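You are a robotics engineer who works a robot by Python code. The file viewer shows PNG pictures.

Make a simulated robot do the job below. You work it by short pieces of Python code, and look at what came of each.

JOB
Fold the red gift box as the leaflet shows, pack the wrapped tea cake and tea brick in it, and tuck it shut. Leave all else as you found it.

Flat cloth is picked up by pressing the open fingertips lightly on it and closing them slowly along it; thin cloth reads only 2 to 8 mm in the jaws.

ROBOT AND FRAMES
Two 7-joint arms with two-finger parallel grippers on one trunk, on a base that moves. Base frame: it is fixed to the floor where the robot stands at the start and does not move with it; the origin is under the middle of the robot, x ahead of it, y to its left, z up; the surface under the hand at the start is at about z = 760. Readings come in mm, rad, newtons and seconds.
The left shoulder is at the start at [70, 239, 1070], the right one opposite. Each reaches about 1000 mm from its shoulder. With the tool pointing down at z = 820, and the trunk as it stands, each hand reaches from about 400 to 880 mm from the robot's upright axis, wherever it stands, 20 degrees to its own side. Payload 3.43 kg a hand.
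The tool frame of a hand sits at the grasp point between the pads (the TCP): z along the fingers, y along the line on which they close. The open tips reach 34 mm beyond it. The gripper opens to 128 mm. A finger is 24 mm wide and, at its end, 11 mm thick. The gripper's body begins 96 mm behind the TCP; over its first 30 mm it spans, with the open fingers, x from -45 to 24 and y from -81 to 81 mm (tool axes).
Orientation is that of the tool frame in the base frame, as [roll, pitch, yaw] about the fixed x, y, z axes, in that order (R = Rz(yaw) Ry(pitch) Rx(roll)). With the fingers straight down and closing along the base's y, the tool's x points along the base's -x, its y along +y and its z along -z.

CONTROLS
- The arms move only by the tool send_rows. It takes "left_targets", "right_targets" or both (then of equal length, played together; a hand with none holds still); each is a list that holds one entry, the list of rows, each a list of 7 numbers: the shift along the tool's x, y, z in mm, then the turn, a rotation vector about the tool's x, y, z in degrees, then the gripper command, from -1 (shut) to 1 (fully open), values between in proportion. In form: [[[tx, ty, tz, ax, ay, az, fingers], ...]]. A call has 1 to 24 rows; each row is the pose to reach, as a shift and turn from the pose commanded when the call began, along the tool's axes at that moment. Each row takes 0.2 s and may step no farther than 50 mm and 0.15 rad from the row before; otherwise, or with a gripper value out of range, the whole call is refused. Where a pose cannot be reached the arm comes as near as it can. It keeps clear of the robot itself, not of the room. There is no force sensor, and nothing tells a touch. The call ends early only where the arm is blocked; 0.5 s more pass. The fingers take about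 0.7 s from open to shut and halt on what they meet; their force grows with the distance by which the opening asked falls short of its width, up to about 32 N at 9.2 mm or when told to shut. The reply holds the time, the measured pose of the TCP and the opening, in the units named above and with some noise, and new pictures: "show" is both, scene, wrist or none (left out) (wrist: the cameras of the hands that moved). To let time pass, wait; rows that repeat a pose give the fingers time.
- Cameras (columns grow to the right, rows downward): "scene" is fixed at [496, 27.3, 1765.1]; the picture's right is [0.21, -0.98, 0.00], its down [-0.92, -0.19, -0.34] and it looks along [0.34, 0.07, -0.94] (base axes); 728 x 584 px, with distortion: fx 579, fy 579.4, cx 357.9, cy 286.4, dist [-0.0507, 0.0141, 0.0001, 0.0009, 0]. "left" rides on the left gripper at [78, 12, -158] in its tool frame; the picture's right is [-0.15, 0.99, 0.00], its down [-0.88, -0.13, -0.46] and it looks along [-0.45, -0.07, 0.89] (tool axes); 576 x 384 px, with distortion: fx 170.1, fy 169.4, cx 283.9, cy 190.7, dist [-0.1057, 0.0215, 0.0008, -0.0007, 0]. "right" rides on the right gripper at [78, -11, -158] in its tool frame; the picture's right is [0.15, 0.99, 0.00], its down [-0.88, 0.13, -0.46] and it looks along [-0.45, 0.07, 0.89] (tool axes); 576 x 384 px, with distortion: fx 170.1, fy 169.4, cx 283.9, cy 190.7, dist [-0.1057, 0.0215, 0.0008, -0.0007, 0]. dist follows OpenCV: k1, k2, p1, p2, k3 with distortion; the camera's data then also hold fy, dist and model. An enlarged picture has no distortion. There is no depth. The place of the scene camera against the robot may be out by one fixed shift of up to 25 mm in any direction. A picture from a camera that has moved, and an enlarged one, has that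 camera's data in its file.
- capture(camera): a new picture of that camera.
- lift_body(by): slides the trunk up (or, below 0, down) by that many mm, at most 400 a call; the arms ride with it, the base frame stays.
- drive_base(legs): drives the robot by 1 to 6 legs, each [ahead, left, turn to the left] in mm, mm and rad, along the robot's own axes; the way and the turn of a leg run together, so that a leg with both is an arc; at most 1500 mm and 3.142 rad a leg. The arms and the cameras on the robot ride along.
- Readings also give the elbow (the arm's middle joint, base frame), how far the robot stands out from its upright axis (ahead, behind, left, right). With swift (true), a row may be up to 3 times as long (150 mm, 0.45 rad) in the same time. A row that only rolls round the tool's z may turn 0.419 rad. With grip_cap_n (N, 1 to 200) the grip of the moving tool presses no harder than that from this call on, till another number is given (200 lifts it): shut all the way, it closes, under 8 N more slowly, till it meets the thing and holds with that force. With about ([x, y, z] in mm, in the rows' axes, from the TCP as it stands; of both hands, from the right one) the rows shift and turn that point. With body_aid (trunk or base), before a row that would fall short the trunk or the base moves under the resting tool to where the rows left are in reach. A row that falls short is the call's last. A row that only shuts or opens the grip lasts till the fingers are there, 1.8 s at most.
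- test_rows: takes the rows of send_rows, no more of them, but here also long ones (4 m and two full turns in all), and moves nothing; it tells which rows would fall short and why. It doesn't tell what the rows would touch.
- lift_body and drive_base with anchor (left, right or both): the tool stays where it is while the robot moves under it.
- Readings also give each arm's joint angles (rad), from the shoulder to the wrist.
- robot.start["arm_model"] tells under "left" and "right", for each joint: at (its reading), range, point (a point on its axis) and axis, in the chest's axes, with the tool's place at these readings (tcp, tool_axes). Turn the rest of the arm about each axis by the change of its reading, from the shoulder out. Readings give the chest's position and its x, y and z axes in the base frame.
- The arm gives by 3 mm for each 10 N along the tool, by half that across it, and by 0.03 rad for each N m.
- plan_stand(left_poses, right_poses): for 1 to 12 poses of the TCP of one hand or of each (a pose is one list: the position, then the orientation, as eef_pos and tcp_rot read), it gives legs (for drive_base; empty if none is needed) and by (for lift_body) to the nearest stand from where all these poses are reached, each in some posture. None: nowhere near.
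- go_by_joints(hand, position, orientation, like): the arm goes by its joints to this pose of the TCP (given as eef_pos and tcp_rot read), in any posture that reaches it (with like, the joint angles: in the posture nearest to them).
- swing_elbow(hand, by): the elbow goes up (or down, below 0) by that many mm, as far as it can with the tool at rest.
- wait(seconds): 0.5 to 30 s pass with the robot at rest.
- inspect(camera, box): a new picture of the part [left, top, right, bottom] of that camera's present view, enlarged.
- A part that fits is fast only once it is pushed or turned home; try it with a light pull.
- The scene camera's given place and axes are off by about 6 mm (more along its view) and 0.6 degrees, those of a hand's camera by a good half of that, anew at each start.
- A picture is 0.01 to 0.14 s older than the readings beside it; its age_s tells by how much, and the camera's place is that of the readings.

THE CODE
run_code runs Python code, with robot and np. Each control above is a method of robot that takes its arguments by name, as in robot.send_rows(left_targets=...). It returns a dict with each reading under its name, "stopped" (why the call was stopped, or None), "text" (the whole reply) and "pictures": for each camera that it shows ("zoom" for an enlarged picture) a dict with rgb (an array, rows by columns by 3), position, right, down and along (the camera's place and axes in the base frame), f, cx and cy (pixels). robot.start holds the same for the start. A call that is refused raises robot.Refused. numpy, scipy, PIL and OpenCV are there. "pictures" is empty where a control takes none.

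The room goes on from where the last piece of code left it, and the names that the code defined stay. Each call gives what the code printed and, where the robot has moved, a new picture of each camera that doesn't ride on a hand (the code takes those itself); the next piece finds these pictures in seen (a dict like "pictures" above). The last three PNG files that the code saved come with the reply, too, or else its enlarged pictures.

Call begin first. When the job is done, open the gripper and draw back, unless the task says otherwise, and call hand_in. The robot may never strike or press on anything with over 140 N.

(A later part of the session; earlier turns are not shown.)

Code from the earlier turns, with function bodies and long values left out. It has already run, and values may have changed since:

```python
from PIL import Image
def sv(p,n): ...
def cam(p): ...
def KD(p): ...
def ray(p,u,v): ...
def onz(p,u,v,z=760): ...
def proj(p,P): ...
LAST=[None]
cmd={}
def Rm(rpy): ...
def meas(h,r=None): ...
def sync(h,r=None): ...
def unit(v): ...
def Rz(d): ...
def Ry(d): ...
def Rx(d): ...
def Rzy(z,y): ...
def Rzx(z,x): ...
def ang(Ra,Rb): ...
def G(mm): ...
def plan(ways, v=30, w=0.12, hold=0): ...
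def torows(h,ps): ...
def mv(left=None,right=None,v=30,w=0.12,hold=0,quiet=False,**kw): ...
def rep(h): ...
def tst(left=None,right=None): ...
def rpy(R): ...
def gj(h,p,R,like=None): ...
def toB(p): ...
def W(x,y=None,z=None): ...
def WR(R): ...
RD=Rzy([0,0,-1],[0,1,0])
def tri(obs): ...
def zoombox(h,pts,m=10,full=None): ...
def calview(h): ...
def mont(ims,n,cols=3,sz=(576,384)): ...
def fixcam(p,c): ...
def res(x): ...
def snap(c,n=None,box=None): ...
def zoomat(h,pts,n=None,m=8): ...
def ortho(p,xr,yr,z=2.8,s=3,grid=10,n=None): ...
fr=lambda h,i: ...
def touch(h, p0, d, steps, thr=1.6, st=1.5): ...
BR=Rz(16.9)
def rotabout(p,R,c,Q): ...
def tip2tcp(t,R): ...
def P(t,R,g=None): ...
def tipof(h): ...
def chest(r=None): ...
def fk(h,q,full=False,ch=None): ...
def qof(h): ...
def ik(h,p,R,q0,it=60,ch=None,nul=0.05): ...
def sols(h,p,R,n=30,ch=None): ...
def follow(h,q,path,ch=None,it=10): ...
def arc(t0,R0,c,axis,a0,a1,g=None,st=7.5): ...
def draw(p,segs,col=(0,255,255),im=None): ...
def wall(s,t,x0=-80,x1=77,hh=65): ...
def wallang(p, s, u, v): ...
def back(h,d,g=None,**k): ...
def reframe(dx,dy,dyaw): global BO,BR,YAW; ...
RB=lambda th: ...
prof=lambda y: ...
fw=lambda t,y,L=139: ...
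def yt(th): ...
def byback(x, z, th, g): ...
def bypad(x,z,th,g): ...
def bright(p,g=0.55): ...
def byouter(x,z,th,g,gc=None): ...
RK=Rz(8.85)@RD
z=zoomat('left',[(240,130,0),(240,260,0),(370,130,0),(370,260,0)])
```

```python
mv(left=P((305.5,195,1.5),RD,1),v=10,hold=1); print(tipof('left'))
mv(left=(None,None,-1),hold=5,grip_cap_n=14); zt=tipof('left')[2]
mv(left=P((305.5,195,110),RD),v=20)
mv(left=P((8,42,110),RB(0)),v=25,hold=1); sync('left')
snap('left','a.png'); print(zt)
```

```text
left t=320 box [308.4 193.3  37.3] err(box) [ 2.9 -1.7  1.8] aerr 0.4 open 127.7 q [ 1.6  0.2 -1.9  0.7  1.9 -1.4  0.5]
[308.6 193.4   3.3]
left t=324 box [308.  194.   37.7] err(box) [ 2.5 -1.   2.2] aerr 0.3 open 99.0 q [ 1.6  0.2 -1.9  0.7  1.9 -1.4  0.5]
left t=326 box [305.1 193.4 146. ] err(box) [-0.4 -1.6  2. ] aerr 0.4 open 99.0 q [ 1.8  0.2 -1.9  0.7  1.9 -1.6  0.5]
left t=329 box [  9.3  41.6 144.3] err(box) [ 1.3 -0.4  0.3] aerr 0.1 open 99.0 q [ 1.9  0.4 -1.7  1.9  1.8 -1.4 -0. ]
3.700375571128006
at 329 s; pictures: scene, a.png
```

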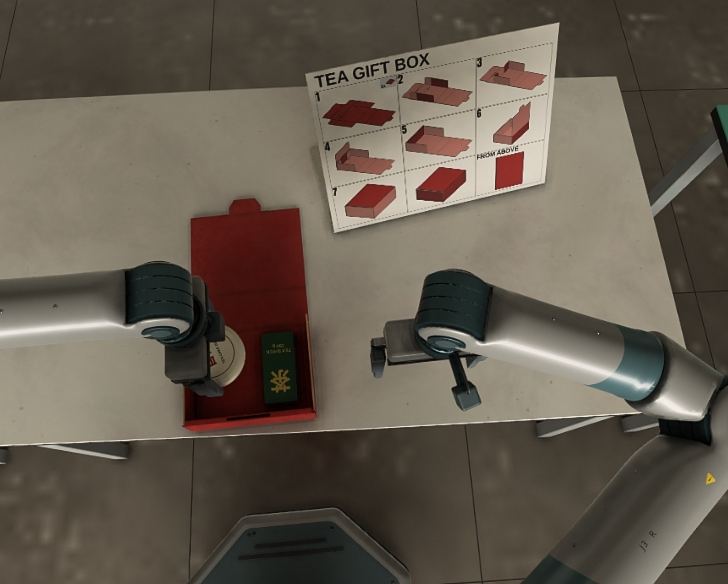

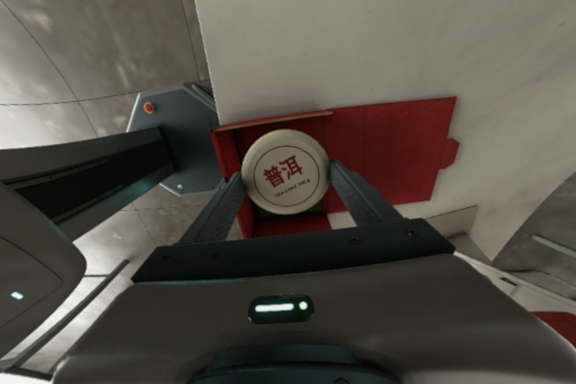

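```python
mv(left=P((6,38,20),RB(0)),v=15,hold=1)
e=tipof('left')-np.array([6,38,20]); print(e)
snap('left','a.png')
mv(left=P((6,38,6.0-e[2]),RB(0)),v=4,hold=1)
mv(left=(None,None,G(108)),hold=3)
mv(left=P((6,38,130),RB(0)),v=20)
snap('left','b.png')
mv(left=P((200,60,130),RD,G(90)),v=35)
snap('scene','c.png',[160,280,340,450]);
```

```text
left t=331 box [ 5.7 35.6 54.2] err(box) [-0.3 -2.4  0.2] aerr 0.2 open 99.0 q [ 1.8  0.4 -1.9  2.   1.7 -1.3  0. ]
[-0.3 -2.4  0.2]
left t=333 box [ 6.5 35.3 40.4] err(box) [ 0.5 -2.7  0.6] aerr 0.2 open 99.0 q [ 1.7  0.3 -1.9  2.   1.6 -1.3  0. ]
left t=334 box [ 6.5 35.7 40. ] err(box) [ 0.5 -2.3  0.2] aerr 0.2 open 107.9 q [ 1.7  0.3 -1.9  2.   1.6 -1.3  0. ]
left t=336 box [  5.6  35.8 166.1] err(box) [-0.4 -2.2  2.1] aerr 0.2 open 107.9 q [ 1.9  0.4 -1.7  1.9  1.9 -1.4 -0. ]
left t=339 box [198.9  59.4 164.6] err(box) [-1.1 -0.6  0.6] aerr 0.2 open 90.0 q [ 1.9  0.2 -1.9  1.2  2.  -1.5  0.9]
at 339 s; pictures: scene, a.png, b.png, c.png
```

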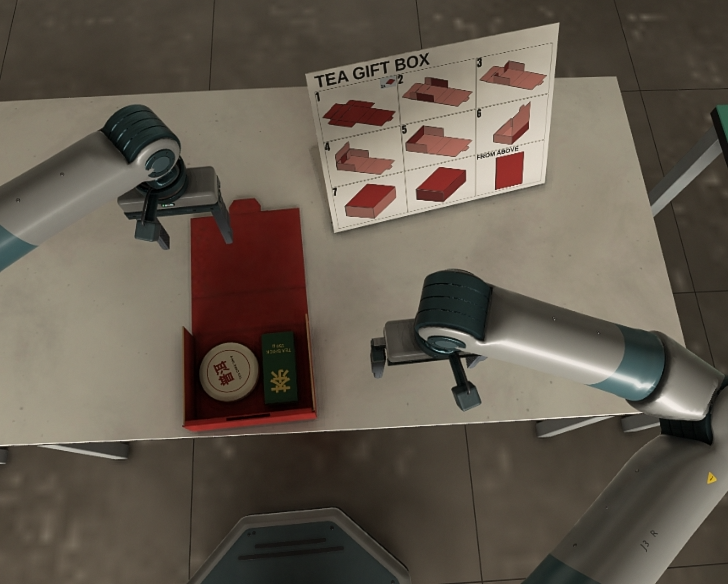

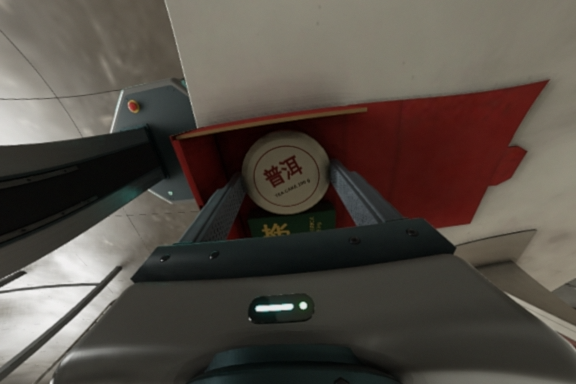

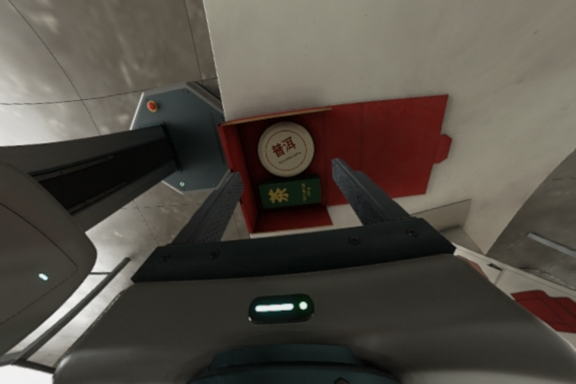

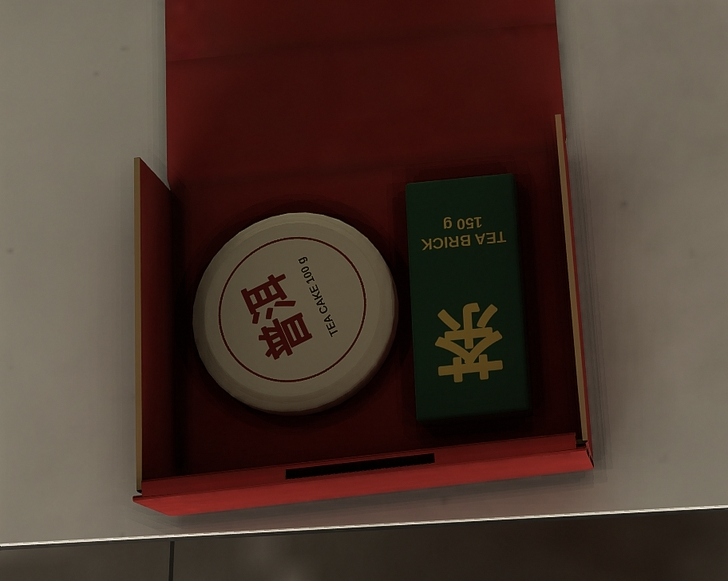

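```python
mv(left=P((200,0,130),RD,G(90)),right=P((-100,-330,150),RD,1),v=35)
r=robot.drive_base(legs=[[100,0,0]]); LAST[0]=robot.wait(seconds=1); print(r['stopped'],toB(chest()[0]))
for h in('left','right'): sync(h); rep(h)
mv(left=P((325,2,50),RD,G(90)),v=25,hold=1); sync('left')
z=zoomat('left',[(280,-110,0),(280,110,0),(350,110,0),(350,-110,0)],'b.png'); ortho(z,(280,360),(-115,115),z=3,s=4,n='a.png'); print(tipof('left'))
zt1=z
HB=np.array([81.,0,2.8]); LB=68.; LL=160.
def ex(t): return np.array([np.cos(np.radians(t)),0,np.sin(np.radians(t))])
def chain(b,l,t=0):
    # frames (origin, rotation) of lid and tongue; flat = identity
    o1=HB+LB*ex(b); o2=o1+LL*ex(b+l); return (o1,Ry(-(b+l))),(o2,Ry(-(b+l+t)))
def ontongue(pl,Rl,b,l,t,g=None):
    o,Q=chain(b,l,t)[1]; return P(o+Q@np.array(pl,float),Q@Rl,g)
def onlid(pl,Rl,b,l,g=None):
    o,Q=chain(b,l)[0]; return P(o+Q@np.array(pl,float),Q@Rl,g)
pth=[ontongue((16,2,-2.5),RD,b,min(b/2,18),0) for b in range(0,91,10)]
tst(left=pth); follow('left',qof('left'),pth);
```

```text
left t=340 box [200.3  -1.  164.7] err(box) [ 0.3 -1.   0.7] aerr 0.2 open 90.0 q [ 1.9  0.1 -1.9  1.1  2.  -1.5  1. ]
right t=340 box [ -99.2 -331.8  184.1] err(box) [ 0.8 -1.8  0.1] aerr 0.3 open 127.6 q [ 1.6  1.2 -1.3  2.3  1.8 -1.8  1.2]
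None [-404.5   11.4  307.9]
left t=343 box [299.7  -6.8 164.5] err(box) [0. 0. 0.] aerr 0.0 open 90.0 q [ 1.9  0.1 -1.9  1.1  2.  -1.5  1. ]
right t=343 box [   0.1 -334.8  182.9] err(box) [0. 0. 0.] aerr 0.0 open 127.6 q [ 1.6  1.2 -1.3  2.3  1.8 -1.8  1.2]
left t=344 box [325.7   3.8  83.2] err(box) [ 0.7  1.8 -0.8] aerr 0.4 open 90.0 q [ 1.8  0.1 -1.9  1.   1.9 -1.4  0.9]
[325.6   3.9  49.2]
left hand would fall short: row 9, 10 (row 9: joint 4, 6 at its end (1 is at the shoulder); short by 45.0 mm and 0.192 rad; the last pose is in reach with the trunk moved by 100.0 mm; with body_aid the robot looks for a place from which the rows are in reach)
    [1.64, 0.09, -1.84, 1.0, 1.77, -1.38, 0.91] e 0.000 elbow [ 95.  243.5 326.7] wrist [325.    2.1 270.3]
    [1.74, 0.21, -1.82, 1.39, 1.53, -1.29, 1.22] e 0.000 elbow [ 87.8 294.8 371.8] wrist [248.7   2.1 318.6]
    [1.82, 0.28, -1.81, 1.71, 1.26, -1.31, 1.53] e 0.000 elbow [ 76.8 323.5 405.5] wrist [163.6   2.1 345.7]
    [1.88, 0.3, -1.81, 1.99, 1.0, -1.45, 1.8] e 0.000 elbow [ 69.7 331.7 426.2] wrist [ 75.2   2.1 350.4]
    [1.89, 0.27, -1.81, 2.2, 0.8, -1.67, 2.0] e 0.000 elbow [ 70.4 319.  432.3] wrist [ -0.5   2.1 337.5]
    [1.88, 0.2, -1.82, 2.34, 0.66, -1.89, 2.11] e 0.000 elbow [ 75.1 292.9 429.2] wrist [-57.4   2.1 318.3]
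    [2.04, 0.03, -2.02, 2.45, 0.67, -1.99, 2.44] e 0.033 elbow [ 54.4 220.4 488.7] wrist [-110.1    2.1  289.5]
    [2.3, -0.33, -2.26, 2.49, 0.86, -1.99, 2.98] e 0.040 elbow [-26.   77.7 554.7] wrist [-149.9   -6.3  251.4]
    [2.22, -0.38, -2.3, 2.49, 0.98, -1.99, 2.98] e 0.334 elbow [-15.2  56.5 523.6] wrist [-160.1   -6.1  224.5]
    [2.07, -0.38, -2.34, 2.49, 1.15, -1.99, 2.98] e 0.774 elbow [ 13.8  56.9 473.4] wrist [-167.3    1.3  193.2]
at 344 s; pictures: scene, b.png, a.png
```

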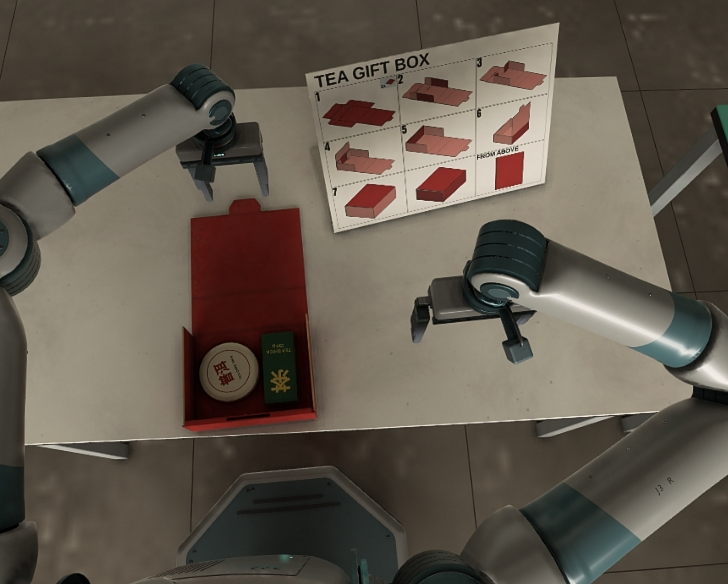

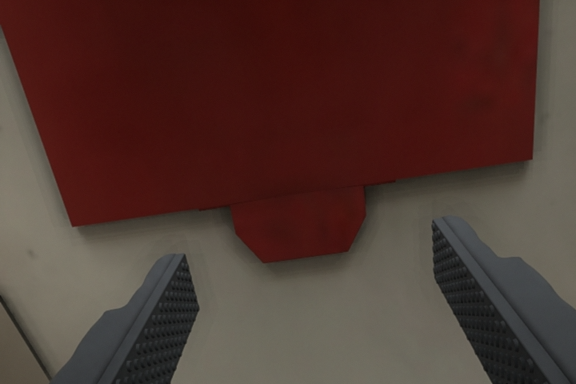

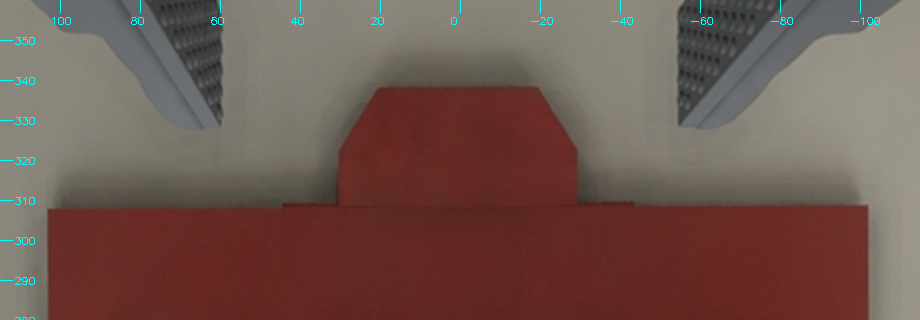

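```python
def goto(h,t,R,g=None,v=20,n=2,tol=0.8):
    # move the tip to t and null the measured error
    t=np.array(t,float); mv(**{h:P(t,R,g)},v=v,hold=1,quiet=True)
    for i in range(n):
        e=np.mean([tipof(h)]+[ (LAST.__setitem__(0,robot.wait(seconds=0.5)),tipof(h))[1] ],0)-t
        if np.abs(e).max()<tol: break
        mv(**{h:(cmd[h][0]-BR@e,)},quiet=True,hold=1)
    print(h,'tip',tipof(h),'aerr %.1f'%np.degrees(ang(meas(h)[1],WR(R))))
goto('left',(324.5,0.5,12),RD,G(76),v=15)
p0=cmd['left'][0]-np.array([0,0,7.])
touch('left',p0,[0,0,-1],8,thr=1.3,st=1.2)
print(tipof('left'))
snap('left','a.png',[230,120,340,200]);
```

```text
left tip [326.4   1.8  10. ] aerr 0.4
   [326.9   1.3  38.1] lag 0.8
   [325.4   0.4  35.8] lag -0.3
   [326.4   1.4  35.3] lag 0.4
   [326.8   2.2  33.9] lag 0.2
   [326.8   1.4  33.7] lag 1.2
   [326.8   1.4  33.6] lag 2.3
[326.9   1.4  -0.4]
at 351 s; pictures: scene, a.png
```

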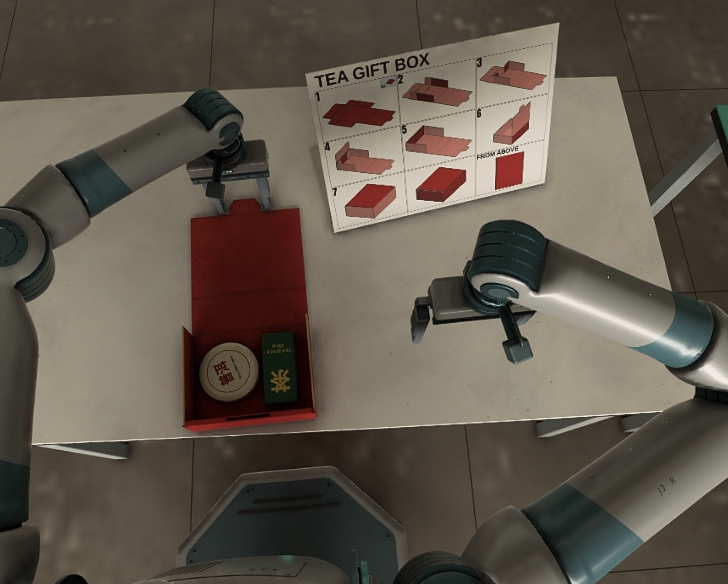

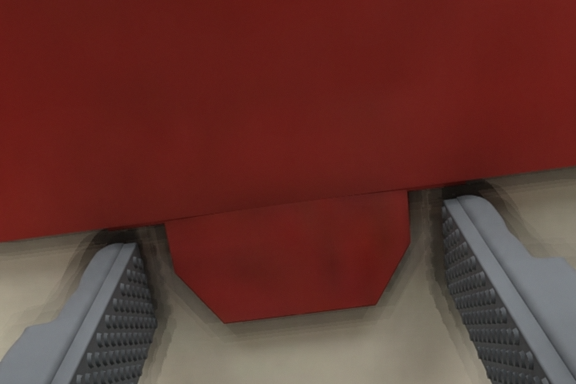

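```python
mv(left=(cmd['left'][0]+BR@np.array([-2.5,-0.8,2.1]),),hold=1); print(tipof('left'))
mv(left=(None,None,-1),hold=5,grip_cap_n=12)
sync('left'); tp=tipof('left'); print(tp)
plT=tp-np.array([309,0,2.8])
mv(left=[ontongue(plT,RD,b,b*0.6,0) for b in(1,2,4,6,8)],v=8,hold=1)
snap('left','a.png',[200,90,370,210]);
```

```text
left t=352 box [324.8   0.8  34. ] err(box) [ 1.2 -0.2  1.8] aerr 0.2 open 75.4 q [ 1.7  0.1 -1.9  1.   1.9 -1.3  0.9]
[324.9   0.8   0. ]
left t=355 box [324.4   0.5  34.1] err(box) [ 0.8 -0.5  1.9] aerr 0.3 open 58.9 q [ 1.7  0.1 -1.9  1.   1.9 -1.3  0.9]
[324.5   0.4   0.1]
left t=357 box [311.9   0.1  80.7] err(box) [-0.6 -0.3 -1. ] aerr 0.4 open 58.9 q [ 1.8  0.2 -2.   1.4  1.7 -1.2  1.2]
at 357 s; pictures: scene, a.png
```

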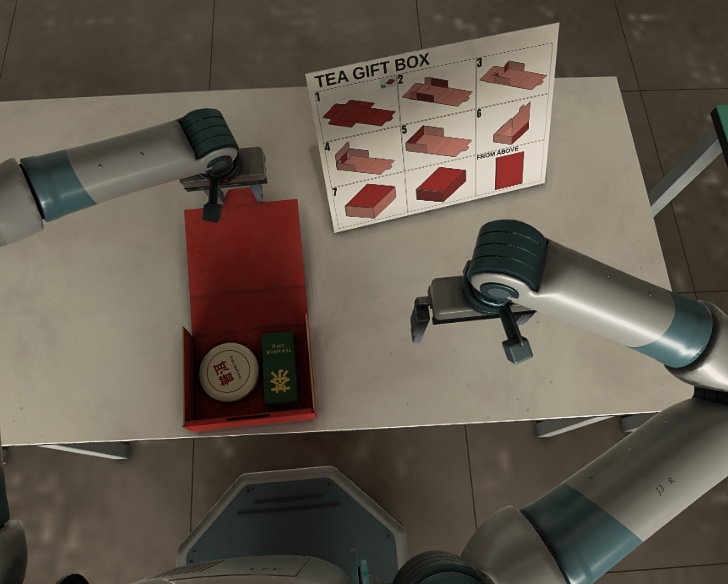

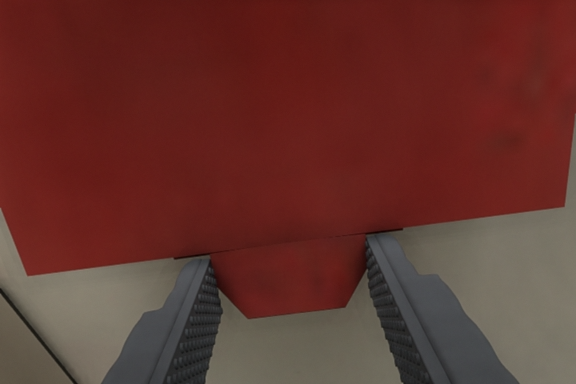

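```python
RS=Rzx([0,1,0],[0,0,1])
w=[P((0,-330,150),Rz(-45)@RD,-1),P((20,-280,130),Rx(45)@Rz(-90)@RD),P((70,-210,90),RS)]
tst(right=w); follow('right',qof('right'),w)
mv(right=w,v=35,w=0.14)
def lam(b): return min(b*0.6,18)
mv(left=[ontongue(plT,RD,b,lam(b),-b*0.2) for b in range(12,51,4)],v=20,w=0.1,hold=1)
def prof(b,l,t,y=-103):
    (o1,_),(o2,_)=chain(b,l,t); Y=np.array([0,y,0]); return [HB+Y,o1+Y,o2+Y],[o2+Y*30/103,o2+30*ex(b+l+t)+Y*20/103]
z=snap('right',None,[130,20,440,230]); Image.fromarray(draw(z,prof(48,18,-9.6))).save('a.png')
```

```text
every row is in reach
    [1.7, 1.17, -1.35, 2.32, 1.84, -1.78, 1.95] e 0.000 elbow [-157.8 -618.2  340.2] wrist [  -0.1 -330.   420. ]
    [1.39, 1.43, -1.34, 2.13, 2.23, -1.17, 2.12] e 0.000 elbow [-263.4 -654.1  299.3] wrist [  19.9 -470.9  321. ]
    [0.65, 1.19, -0.99, 1.81, 2.84, -1.05, 1.33] e 0.065 elbow [-226.  -621.7  171.4] wrist [  70.1 -480.3   90.1]
right t=362 box [  67.4 -241.5   89.8] err(box) [-2.6  2.5 -0.2] aerr 0.1 open 35.5 q [ 0.6  1.2 -0.9  1.8  2.9 -1.   1.3]
left t=366 box [172.8  -1.1 229.5] err(box) [-1.2 -1.5 -0.2] aerr 0.4 open 58.9 q [ 2.2  0.1 -2.   2.2  1.  -1.4  2.2]
at 366 s; pictures: scene, a.png
```

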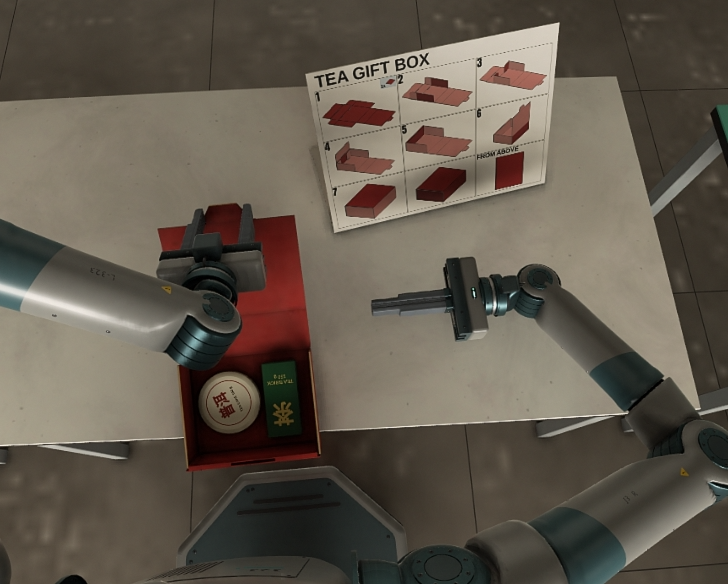

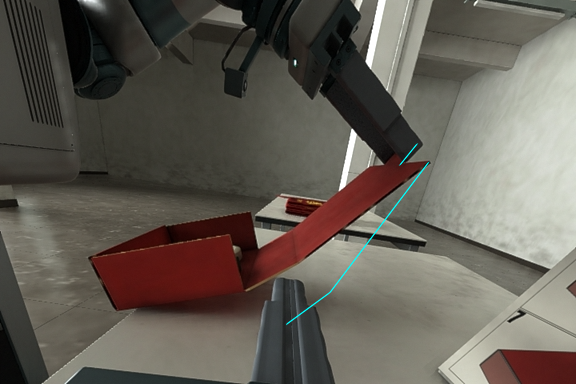

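```python
mv(left=[ontongue(plT,RD,b,lam(b),-b*0.2) for b in range(46,27,-3)],v=10,w=0.05,hold=1)
z=snap('right','a.png',[130,20,440,230])
mv(left=[ontongue(plT,RD,b,lam(b),-b*0.2) for b in range(26,7,-3)],v=10,w=0.05,hold=1)
z=snap('right','b.png',[130,20,440,230])
```

```text
left t=369 box [246.4   0.  180.6] err(box) [-0.4 -0.4 -0.9] aerr 0.3 open 58.9 q [ 2.1  0.2 -2.1  1.9  1.2 -1.2  1.8]
left t=372 box [311.    0.4  80.6] err(box) [-2.4 -0.1 -0.8] aerr 0.3 open 58.9 q [ 1.8  0.2 -2.   1.3  1.7 -1.2  1.2]
at 372 s; pictures: scene, a.png, b.png
```

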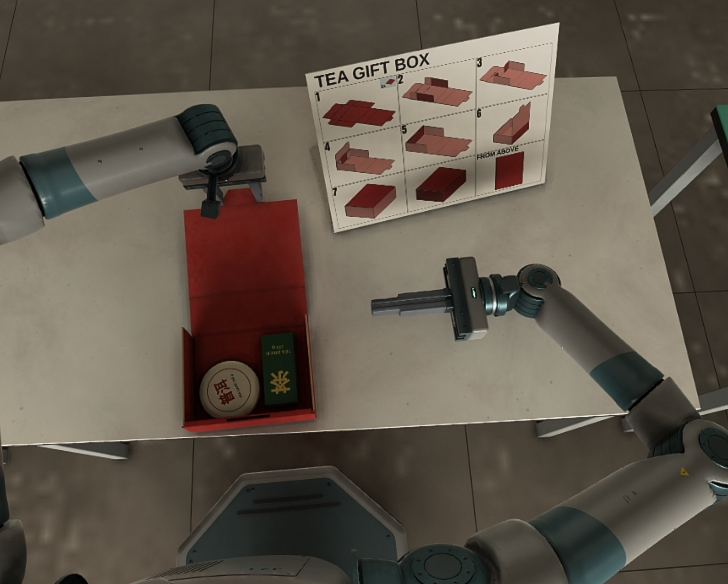

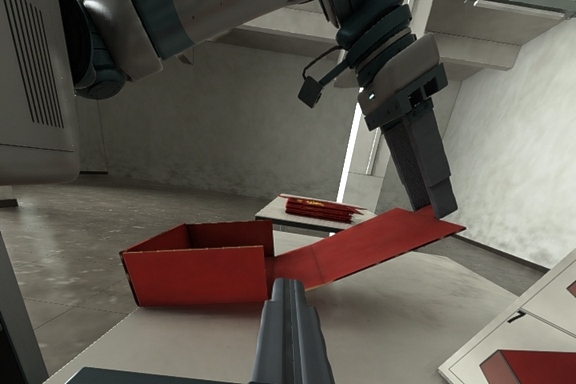

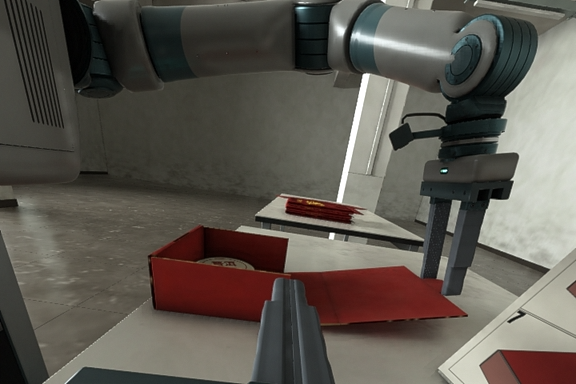

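```python
mv(left=(cmd['left'][0]+BR@np.array([30,0,0.]),),v=5,hold=1)
reframe(30,0,0)
mv(right=[P((-10,-280,130),Rx(45)@Rz(-90)@RD,-1),P((-10,-200,140),Rx(20)@Rz(-40)@RD),P((20,-30,110),Rx(20)@RD)],v=35,w=0.14,hold=1); sync('right')
z=zoomat('right',[(-100,-110,0),(-100,110,70),(90,110,70),(90,-110,70)]); ortho(z,(-110,100),(-125,125),z=3,s=4,n='a.png'); ortho(z,(-110,100),(-125,125),z=69,s=4,n='b.png');
```

```text
left t=374 box [341.3  -0.7  80.6] err(box) [-2.1 -1.2 -0.8] aerr 0.3 open 58.9 q [ 1.8  0.1 -2.   1.2  1.7 -1.2  1.1]
right t=378 box [ 18.6 -40.2 141.2] err(box) [-1.4  1.5 -0.7] aerr 0.3 open 0.0 q [ 1.3  0.5 -1.1  2.2  1.6 -1.6  1.6]
at 378 s; pictures: scene, a.png, b.png
```

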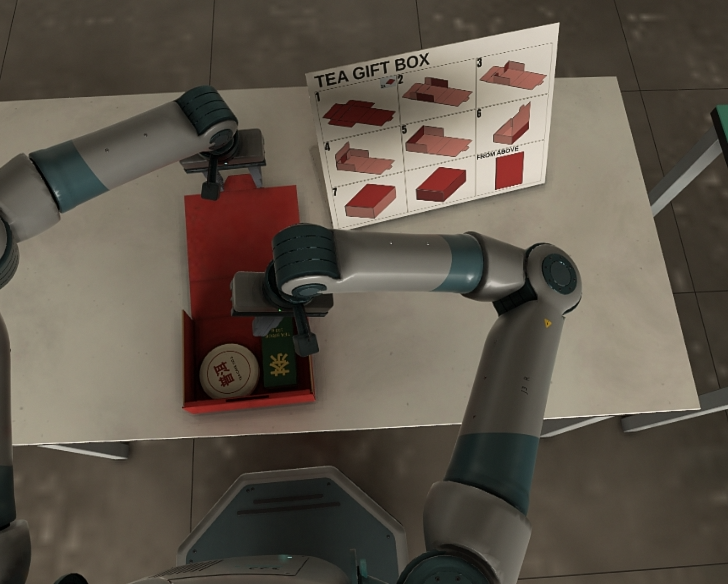

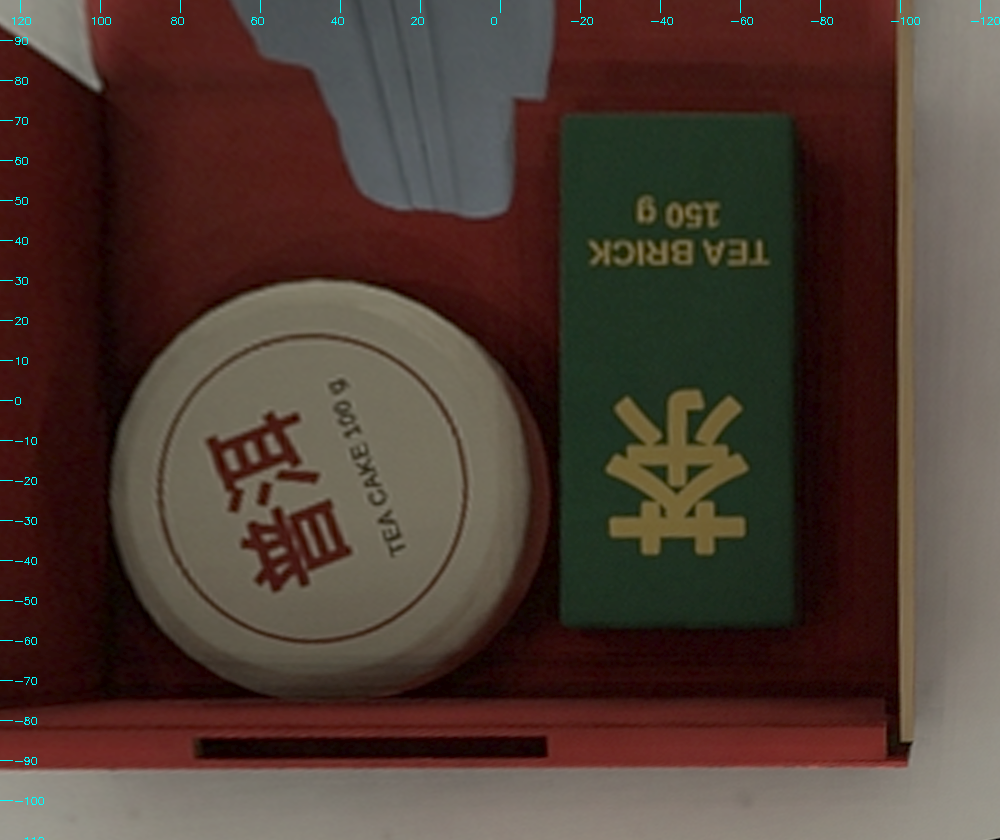

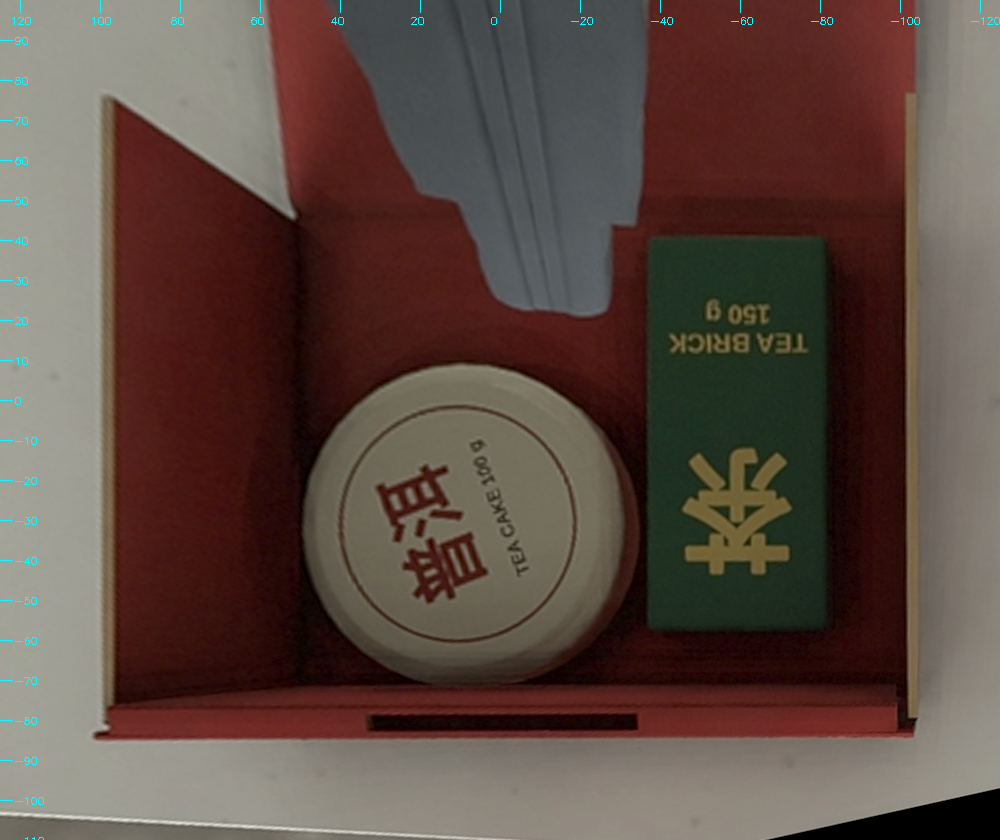

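```python
RH=Rx(36)@RD
mv(right=[P((46,22,70),RH),P((46,22,20),RH)],v=20,hold=1); sync('right')
touch('right',P((46,22,14),RH)[0],[0,0,-1],10,thr=2.2,st=1.5); print(tipof('right'))
HB=np.array([80.,0,2.8]); LB=68.5
def tau(b): return -min(b*0.4,24)
sync('left')
tp=tipof('left'); o,Q=chain(7.0,lam(7.0),-1.4)[1]; print(Q.T@(tp-o),plT)
pth=[ontongue(plT,RD,b,lam(b),tau(b)) for b in range(10,91,5)]
tst(left=pth);
```

```text
right t=380 box [45.2  1.8 48.5] err(box) [-0.8 -0.2  1. ] aerr 0.4 open 0.0 q [ 1.   0.6 -1.1  2.1  1.4 -1.3  1.4]
   [46.8  1.5 39.4] lag -0.8
   [46.4  1.1 39.7] lag 1.0
   [46.3  2.2 38.7] lag 1.5
   [45.6  0.7 37.4] lag 1.7
   [45.5  0.8 37.2] lag 3.0
[45.3 20.7  9.7]
[14.1 -0.6  2.9] [15.5  0.4 -2.7]
left hand would fall short: row 16, 17 (row 16: joint 4 at its end (1 is at the shoulder); short by 23.0 mm and 0.087 rad; the last pose is in reach with the trunk moved by 100.0 mm; with body_aid the robot looks for a place from which the rows are in reach)
at 383 s; pictures: scene
```

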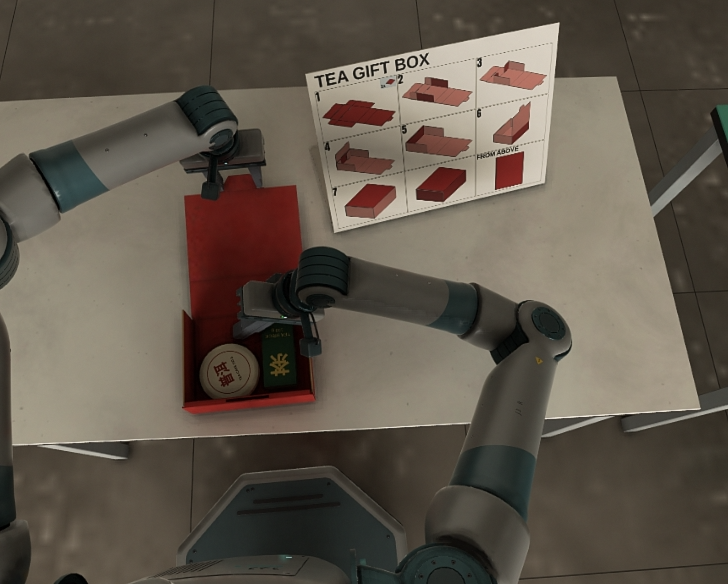

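```python
def lam(b): return min(b*0.68,23)
def tau(b): return -min(b*0.3,18)
plT=np.array([15.,0,-2.7])
mv(left=[ontongue(plT,RD,b,lam(b),tau(b)) for b in range(9,40,3)],v=15,w=0.08,hold=1); rep('right')
a=snap('scene',None,[140,150,360,440]); b=snap('left')
mont([a,b,snap('right')],'a.png',3)
```

```text
left t=387 box [196.7  -0.  219.8] err(box) [ 2.8 -0.   1.1] aerr 0.3 open 58.9 q [ 2.2  0.2 -2.1  2.1  1.1 -1.3  2.1]
right t=387 box [45.5  0.9 37. ] err(box) [-0.5 -1.1  3. ] aerr 0.2 open 0.0 q [ 1.   0.6 -1.1  2.1  1.4 -1.3  1.4]
at 387 s; pictures: scene, a.png
```

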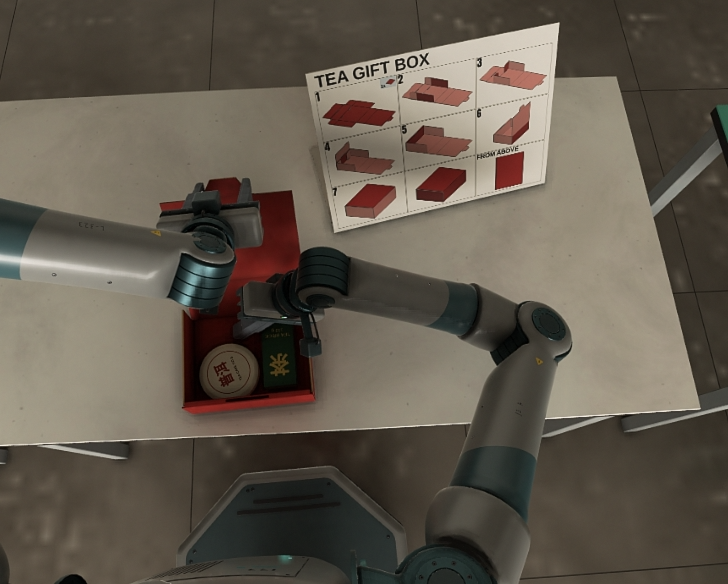

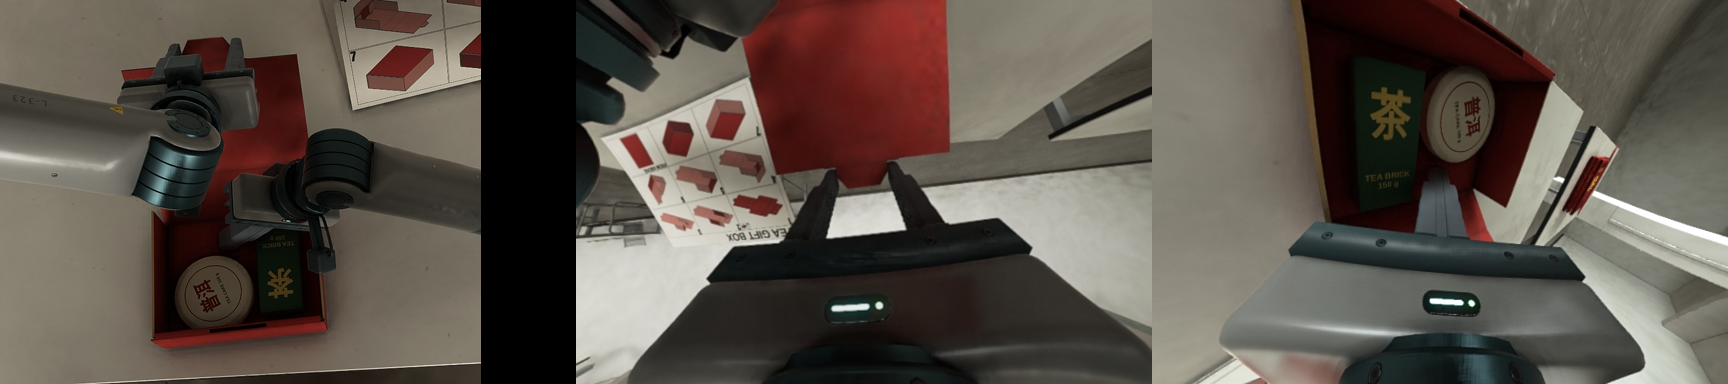

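```python
mv(left=[ontongue(plT,RD,b,lam(b),tau(b)) for b in np.linspace(41,68,10)],v=15,w=0.08,hold=2); rep('right')
a=snap('scene',None,[140,150,360,440]); b=snap('left'); c=snap('right')
mv(left=[ontongue(plT,RD,b,l,t) for b,l,t in zip(np.linspace(66,33,11),np.linspace(22,3,11),np.linspace(-17,-2,11))],v=15,w=0.08,hold=2)
mv(left=(None,None,G(90)),hold=4)
back('left',50)
d=snap('scene',None,[140,150,360,440]); e=snap('left')
mont([a,b,c,d,e],'a.png',3)
```

```text
left t=389 box [ 79.1   1.6 251.2] err(box) [1.7 1.6 1.4] aerr 0.3 open 58.9 q [ 2.3 -0.  -2.1  2.5  0.9 -1.8  2.6]
right t=389 box [45.5  1.1 37. ] err(box) [-0.5 -0.9  3. ] aerr 0.2 open 0.0 q [ 1.   0.6 -1.1  2.1  1.4 -1.3  1.4]
left t=394 box [262.3   1.6 168.8] err(box) [0.5 1.6 0.3] aerr 0.4 open 58.9 q [ 2.1  0.2 -2.1  1.7  1.4 -1.1  1.6]
left t=396 box [263.6   1.7 168.8] err(box) [1.8 1.7 0.3] aerr 0.2 open 90.2 q [ 2.1  0.2 -2.1  1.7  1.4 -1.1  1.6]
left t=397 box [236.5   0.9 209. ] err(box) [ 2.7  0.9 -0.9] aerr 0.2 open 90.2 q [ 2.1  0.2 -2.1  1.8  1.4 -1.1  1.6]
at 397 s; pictures: scene, a.png
```

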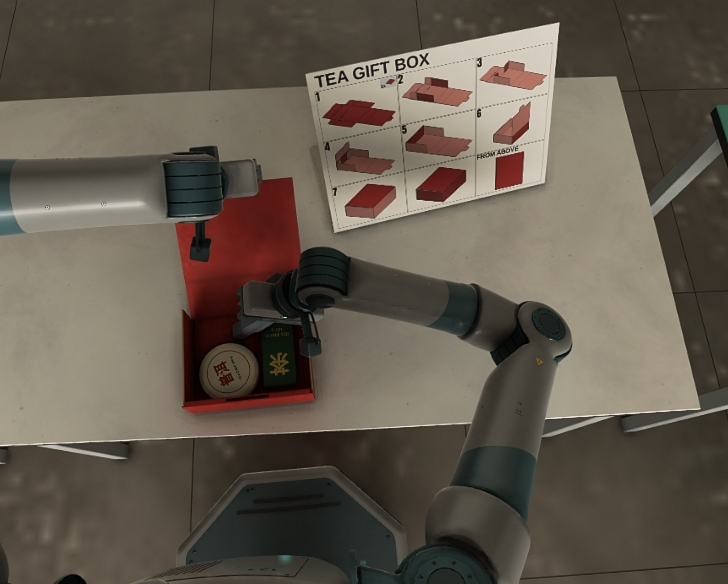

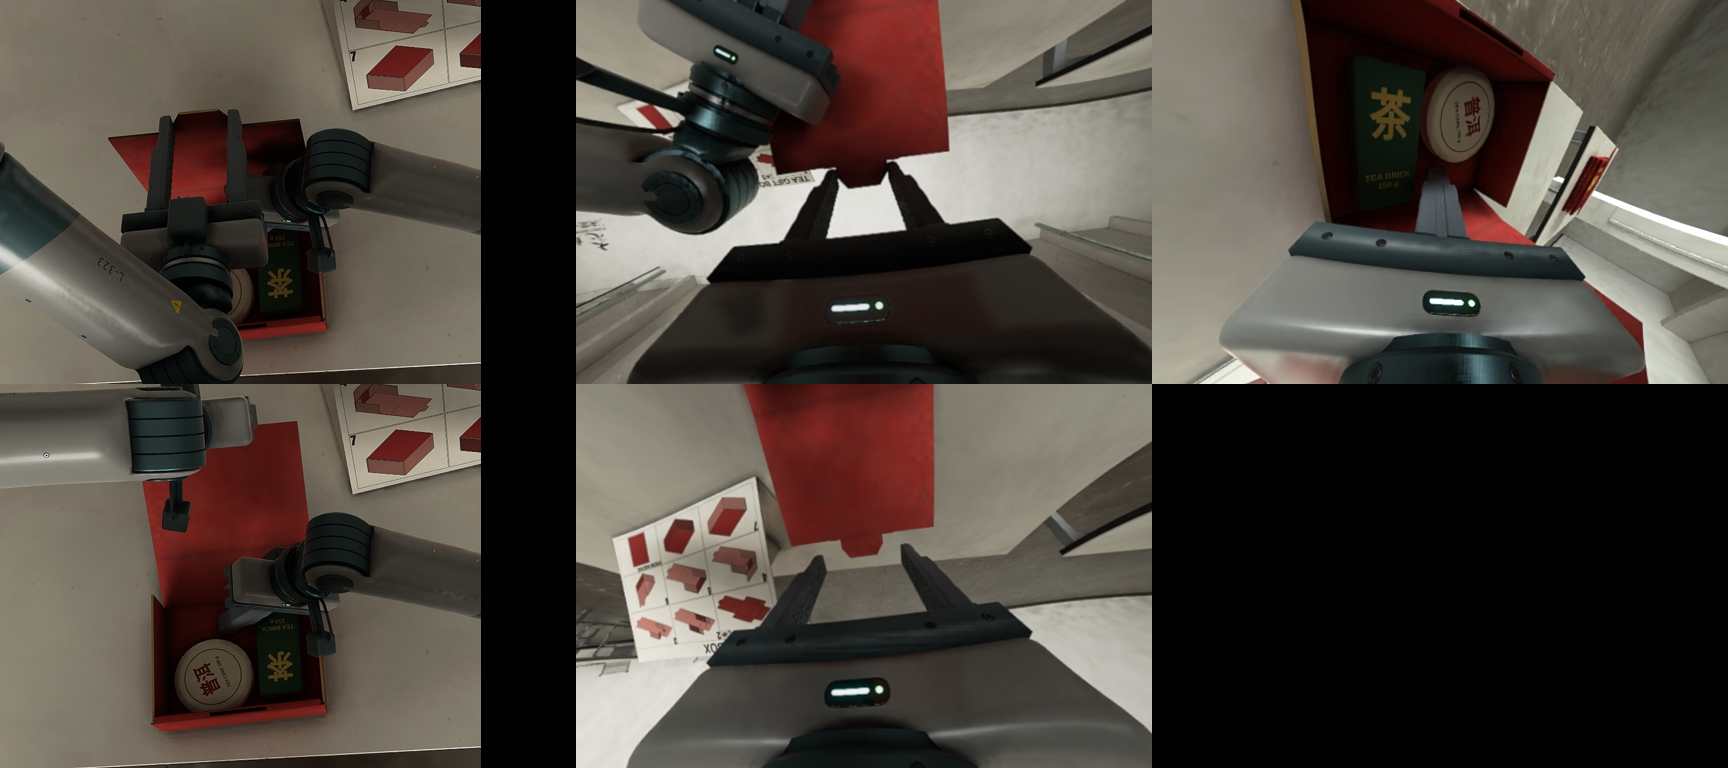

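```python
mv(right=P((46,-10,110),Rx(20)@RD),v=20); 
mv(right=P((-45,-102,100),RD,G(22)),v=25,hold=1); sync('right')
z=zoomat('right',[(-100,-110,0),(-100,110,70),(90,110,70),(90,-110,70)]); ortho(z,(-110,100),(-125,125),z=67,s=4,n='a.png')
def Rside(a): 
    a=np.radians(a); return Rzx([-np.cos(a),-np.sin(a),0],[np.sin(a),-np.cos(a),0])
RT=Rside(78); plG=np.array([25,-4,-1.4])
pth=[ontongue(plG,RT,*s) for s in[(28,0,0),(50,20,3),(70,22,3),(90,22,3),(50,0,0),(50,0,45),(50,0,90),(50,0,132)]]
for q in sols('left',*pth[0][:2],n=12):
    print(q); follow('left',q,pth,it=20)
print(qof('left'))
```

```text
right t=399 box [ 45.7 -22.5 142.5] err(box) [-0.3 -0.8  0.6] aerr 0.4 open 0.0 q [ 1.3  0.5 -1.1  2.1  1.6 -1.6  1.6]
right t=401 box [ -43.6 -103.8  133.5] err(box) [ 1.4 -1.8 -0.5] aerr 0.2 open 22.2 q [ 1.6  0.5 -1.3  2.4  1.7 -1.7  1.8]
[ 1.3  0.4 -1.4  0.8 -0.3  1.3 -0.6]
    [1.27, 0.36, -1.35, 0.75, -0.34, 1.34, -0.59] e 0.000 elbow [ 35.6 361.2 199.6] wrist [354.  260.1 147. ]
    [1.3, 0.73, -1.25, 1.66, -0.63, 0.8, -0.84] e 0.000 elbow [-26.1 503.7 235.7] wrist [203.7 260.1 282.8]
    [1.3, 0.88, -1.24, 2.07, -0.89, 0.55, -0.86] e 0.000 elbow [-66.6 552.7 247.7] wrist [ 92.1 260.1 308. ]
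    [1.36, 1.0, -1.39, 2.39, -1.37, 0.28, -0.72] e 0.000 elbow [-100.5  585.8  268.1] wrist [-13.  260.1 293.7]
    [1.28, 0.59, -1.25, 1.32, -0.51, 1.03, -0.67] e 0.000 elbow [  3.  453.1 219.5] wrist [280.  260.1 239.1]
    [1.2, 0.67, -1.12, 1.59, -0.79, 0.82, -1.16] e 0.000 elbow [-23.5 486.1 200.1] wrist [221.1 260.1 258.7]
    [1.0, 0.7, -0.95, 1.79, -1.06, 0.65, -1.74] e 0.000 elbow [-57.6 499.5 145.8] wrist [165.6 260.1 231. ]
    [0.72, 0.59, -0.66, 1.82, -1.18, 0.69, -2.5] e 0.000 elbow [-95.6 464.7  57. ] wrist [145.8 260.1 176.3]
[ 1.6  0.3 -2.3  0.8 -2.5 -1.4  2.2]
    [1.56, 0.28, -2.31, 0.75, -2.56, -1.39, 2.18] e 0.000 elbow [ 57.1 336.8 289.6] wrist [354.  260.1 147. ]
    [1.95, 0.63, -2.28, 1.66, -2.62, -0.76, 1.38] e 0.000 elbow [-14.4 472.4 430.3] wrist [203.7 260.1 282.8]
    [2.04, 0.79, -2.23, 2.07, -2.54, -0.44, 0.91] e 0.000 elbow [-62.9 529.2 442. ] wrist [ 92.1 260.1 308. ]
    [1.86, 0.96, -2.0, 2.39, -2.33, -0.09, 0.27] e 0.000 elbow [-93.4 577.3 379.4] wrist [-13.  260.1 293.7]
    [1.89, 0.43, -2.46, 1.32, -2.45, -1.1, 1.68] e 0.000 elbow [ 27.  399.5 415.1] wrist [280.  260.1 239.2]
    [1.91, 0.59, -2.31, 1.59, -2.54, -0.74, 0.93] e 0.000 elbow [ -1.9 457.9 418.5] wrist [221.1 260.1 258.8]
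    [1.75, 0.74, -2.08, 1.79, -2.52, -0.46, 0.02] e 0.000 elbow [-23.5 508.4 361.3] wrist [165.6 260.1 231. ]
    [1.48, 0.8, -1.83, 1.82, -2.5, -0.42, -0.86] e 0.000 elbow [-36.3 525.9 279.4] wrist [145.8 260.1 176.3]
[ 2.1  0.2 -2.1  1.8  1.4 -1.1  1.6]
at 401 s; pictures: scene, a.png
```

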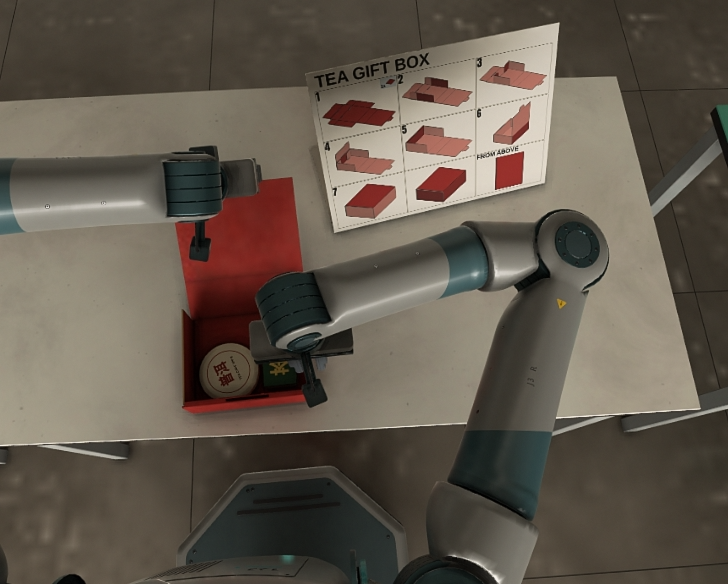

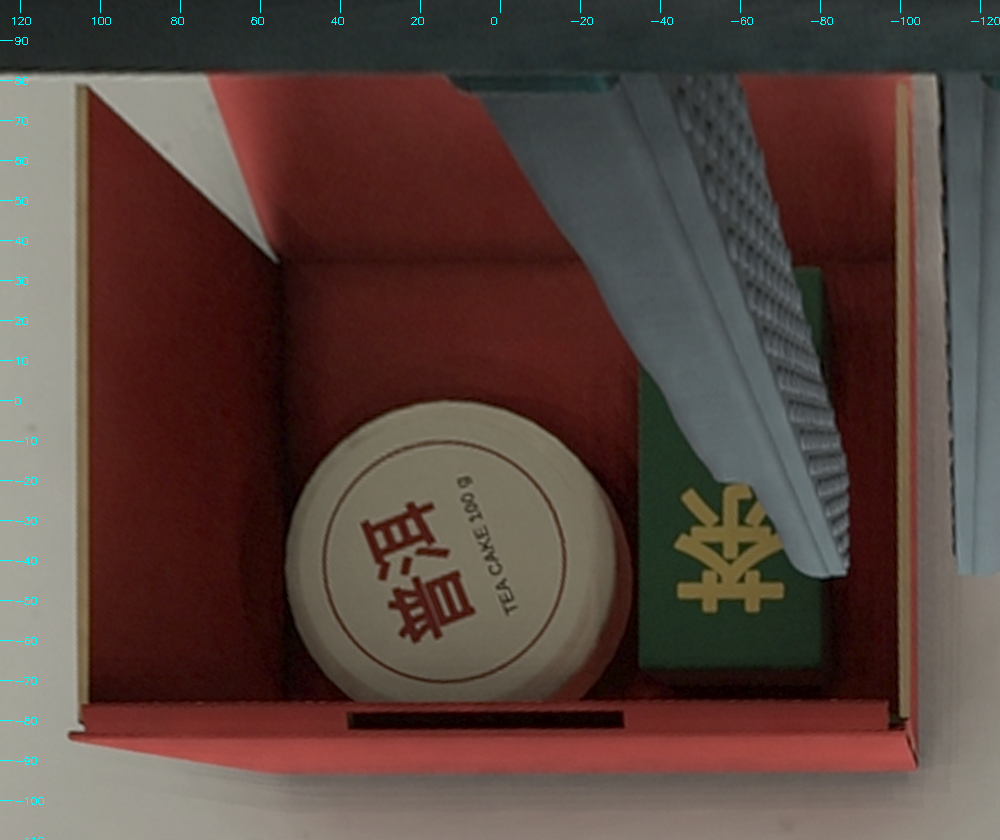

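```python
goto('right',(-45,-101.3,30),RD,G(22),v=15,n=1)
mv(right=(None,None,-1),hold=4,grip_cap_n=25)
mv(right=(cmd['right'][0]-np.array([0,0,1.0]),),hold=1)
mv(left=P((200,260,260),Ry(-20)@RD,G(30)),v=35)
R28=Ry(-28)@RT
p,R,_=P((250,200,230),R28)
gj('left',p,R,like=[1.3,0.6,-1.35,1.0,-0.4,1.2,-0.6])
print(toB(LAST[0]['left_elbow']))
snap('left','a.png');
```

```text
right tip [ -43.3 -100.3   28.7] aerr 0.2
right t=405 box [ -43.3 -100.    62.9] err(box) [ 1.3  2.9 -0.7] aerr 0.3 open 1.8 q [ 1.4  0.6 -1.4  2.4  1.5 -1.7  1.8]
right t=405 box [ -43.3 -100.1   62.9] err(box) [1.3 2.8 0.3] aerr 0.3 open 1.8 q [ 1.4  0.6 -1.4  2.4  1.5 -1.7  1.8]
left t=408 box [189.1 260.9 292.6] err(box) [0.7 0.9 0.7] aerr 0.2 open 63.1 q [ 2.3  0.8 -2.1  1.9  1.8 -1.3  1. ]
left t=413 box [256.2 233.3 233.3] err(box) [0. 0. 0.] aerr 0.0 open 29.8 q [ 1.4  0.8 -1.5  1.1 -0.2  1.5 -0.5]
[-37.8 526.7 274.1]
at 413 s; pictures: scene, a.png
```

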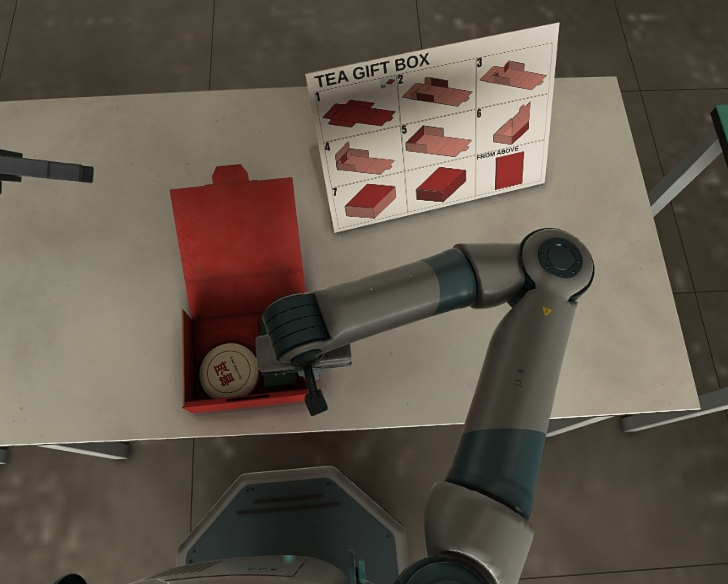

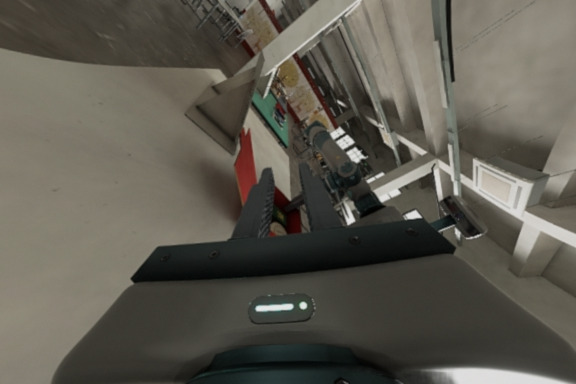

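```python
def ony(p,u,v,y):
    o,d=ray(p,u,v); ob=toB(o); db=BR.T@d; return ob+db*(y-ob[1])/db[1]
mv(left=P((270,180,150),R28,G(60)),v=25,hold=1); sync('left')
z=snap('left',None,[200,100,380,240]); zz=z
Image.fromarray(draw(z,prof(28,0,0,103))).resize((1152,768)).save('a.png'); Image.fromarray(bright(z,0.7)).resize((1152,768)).save('b.png')
```

```text
left t=415 box [277.  214.4 151.4] err(box) [ 0.7  1.2 -1.9] aerr 0.1 open 60.1 q [ 1.3  0.7 -1.5  0.9 -0.2  1.5 -0.6]
at 415 s; pictures: scene, a.png, b.png
```

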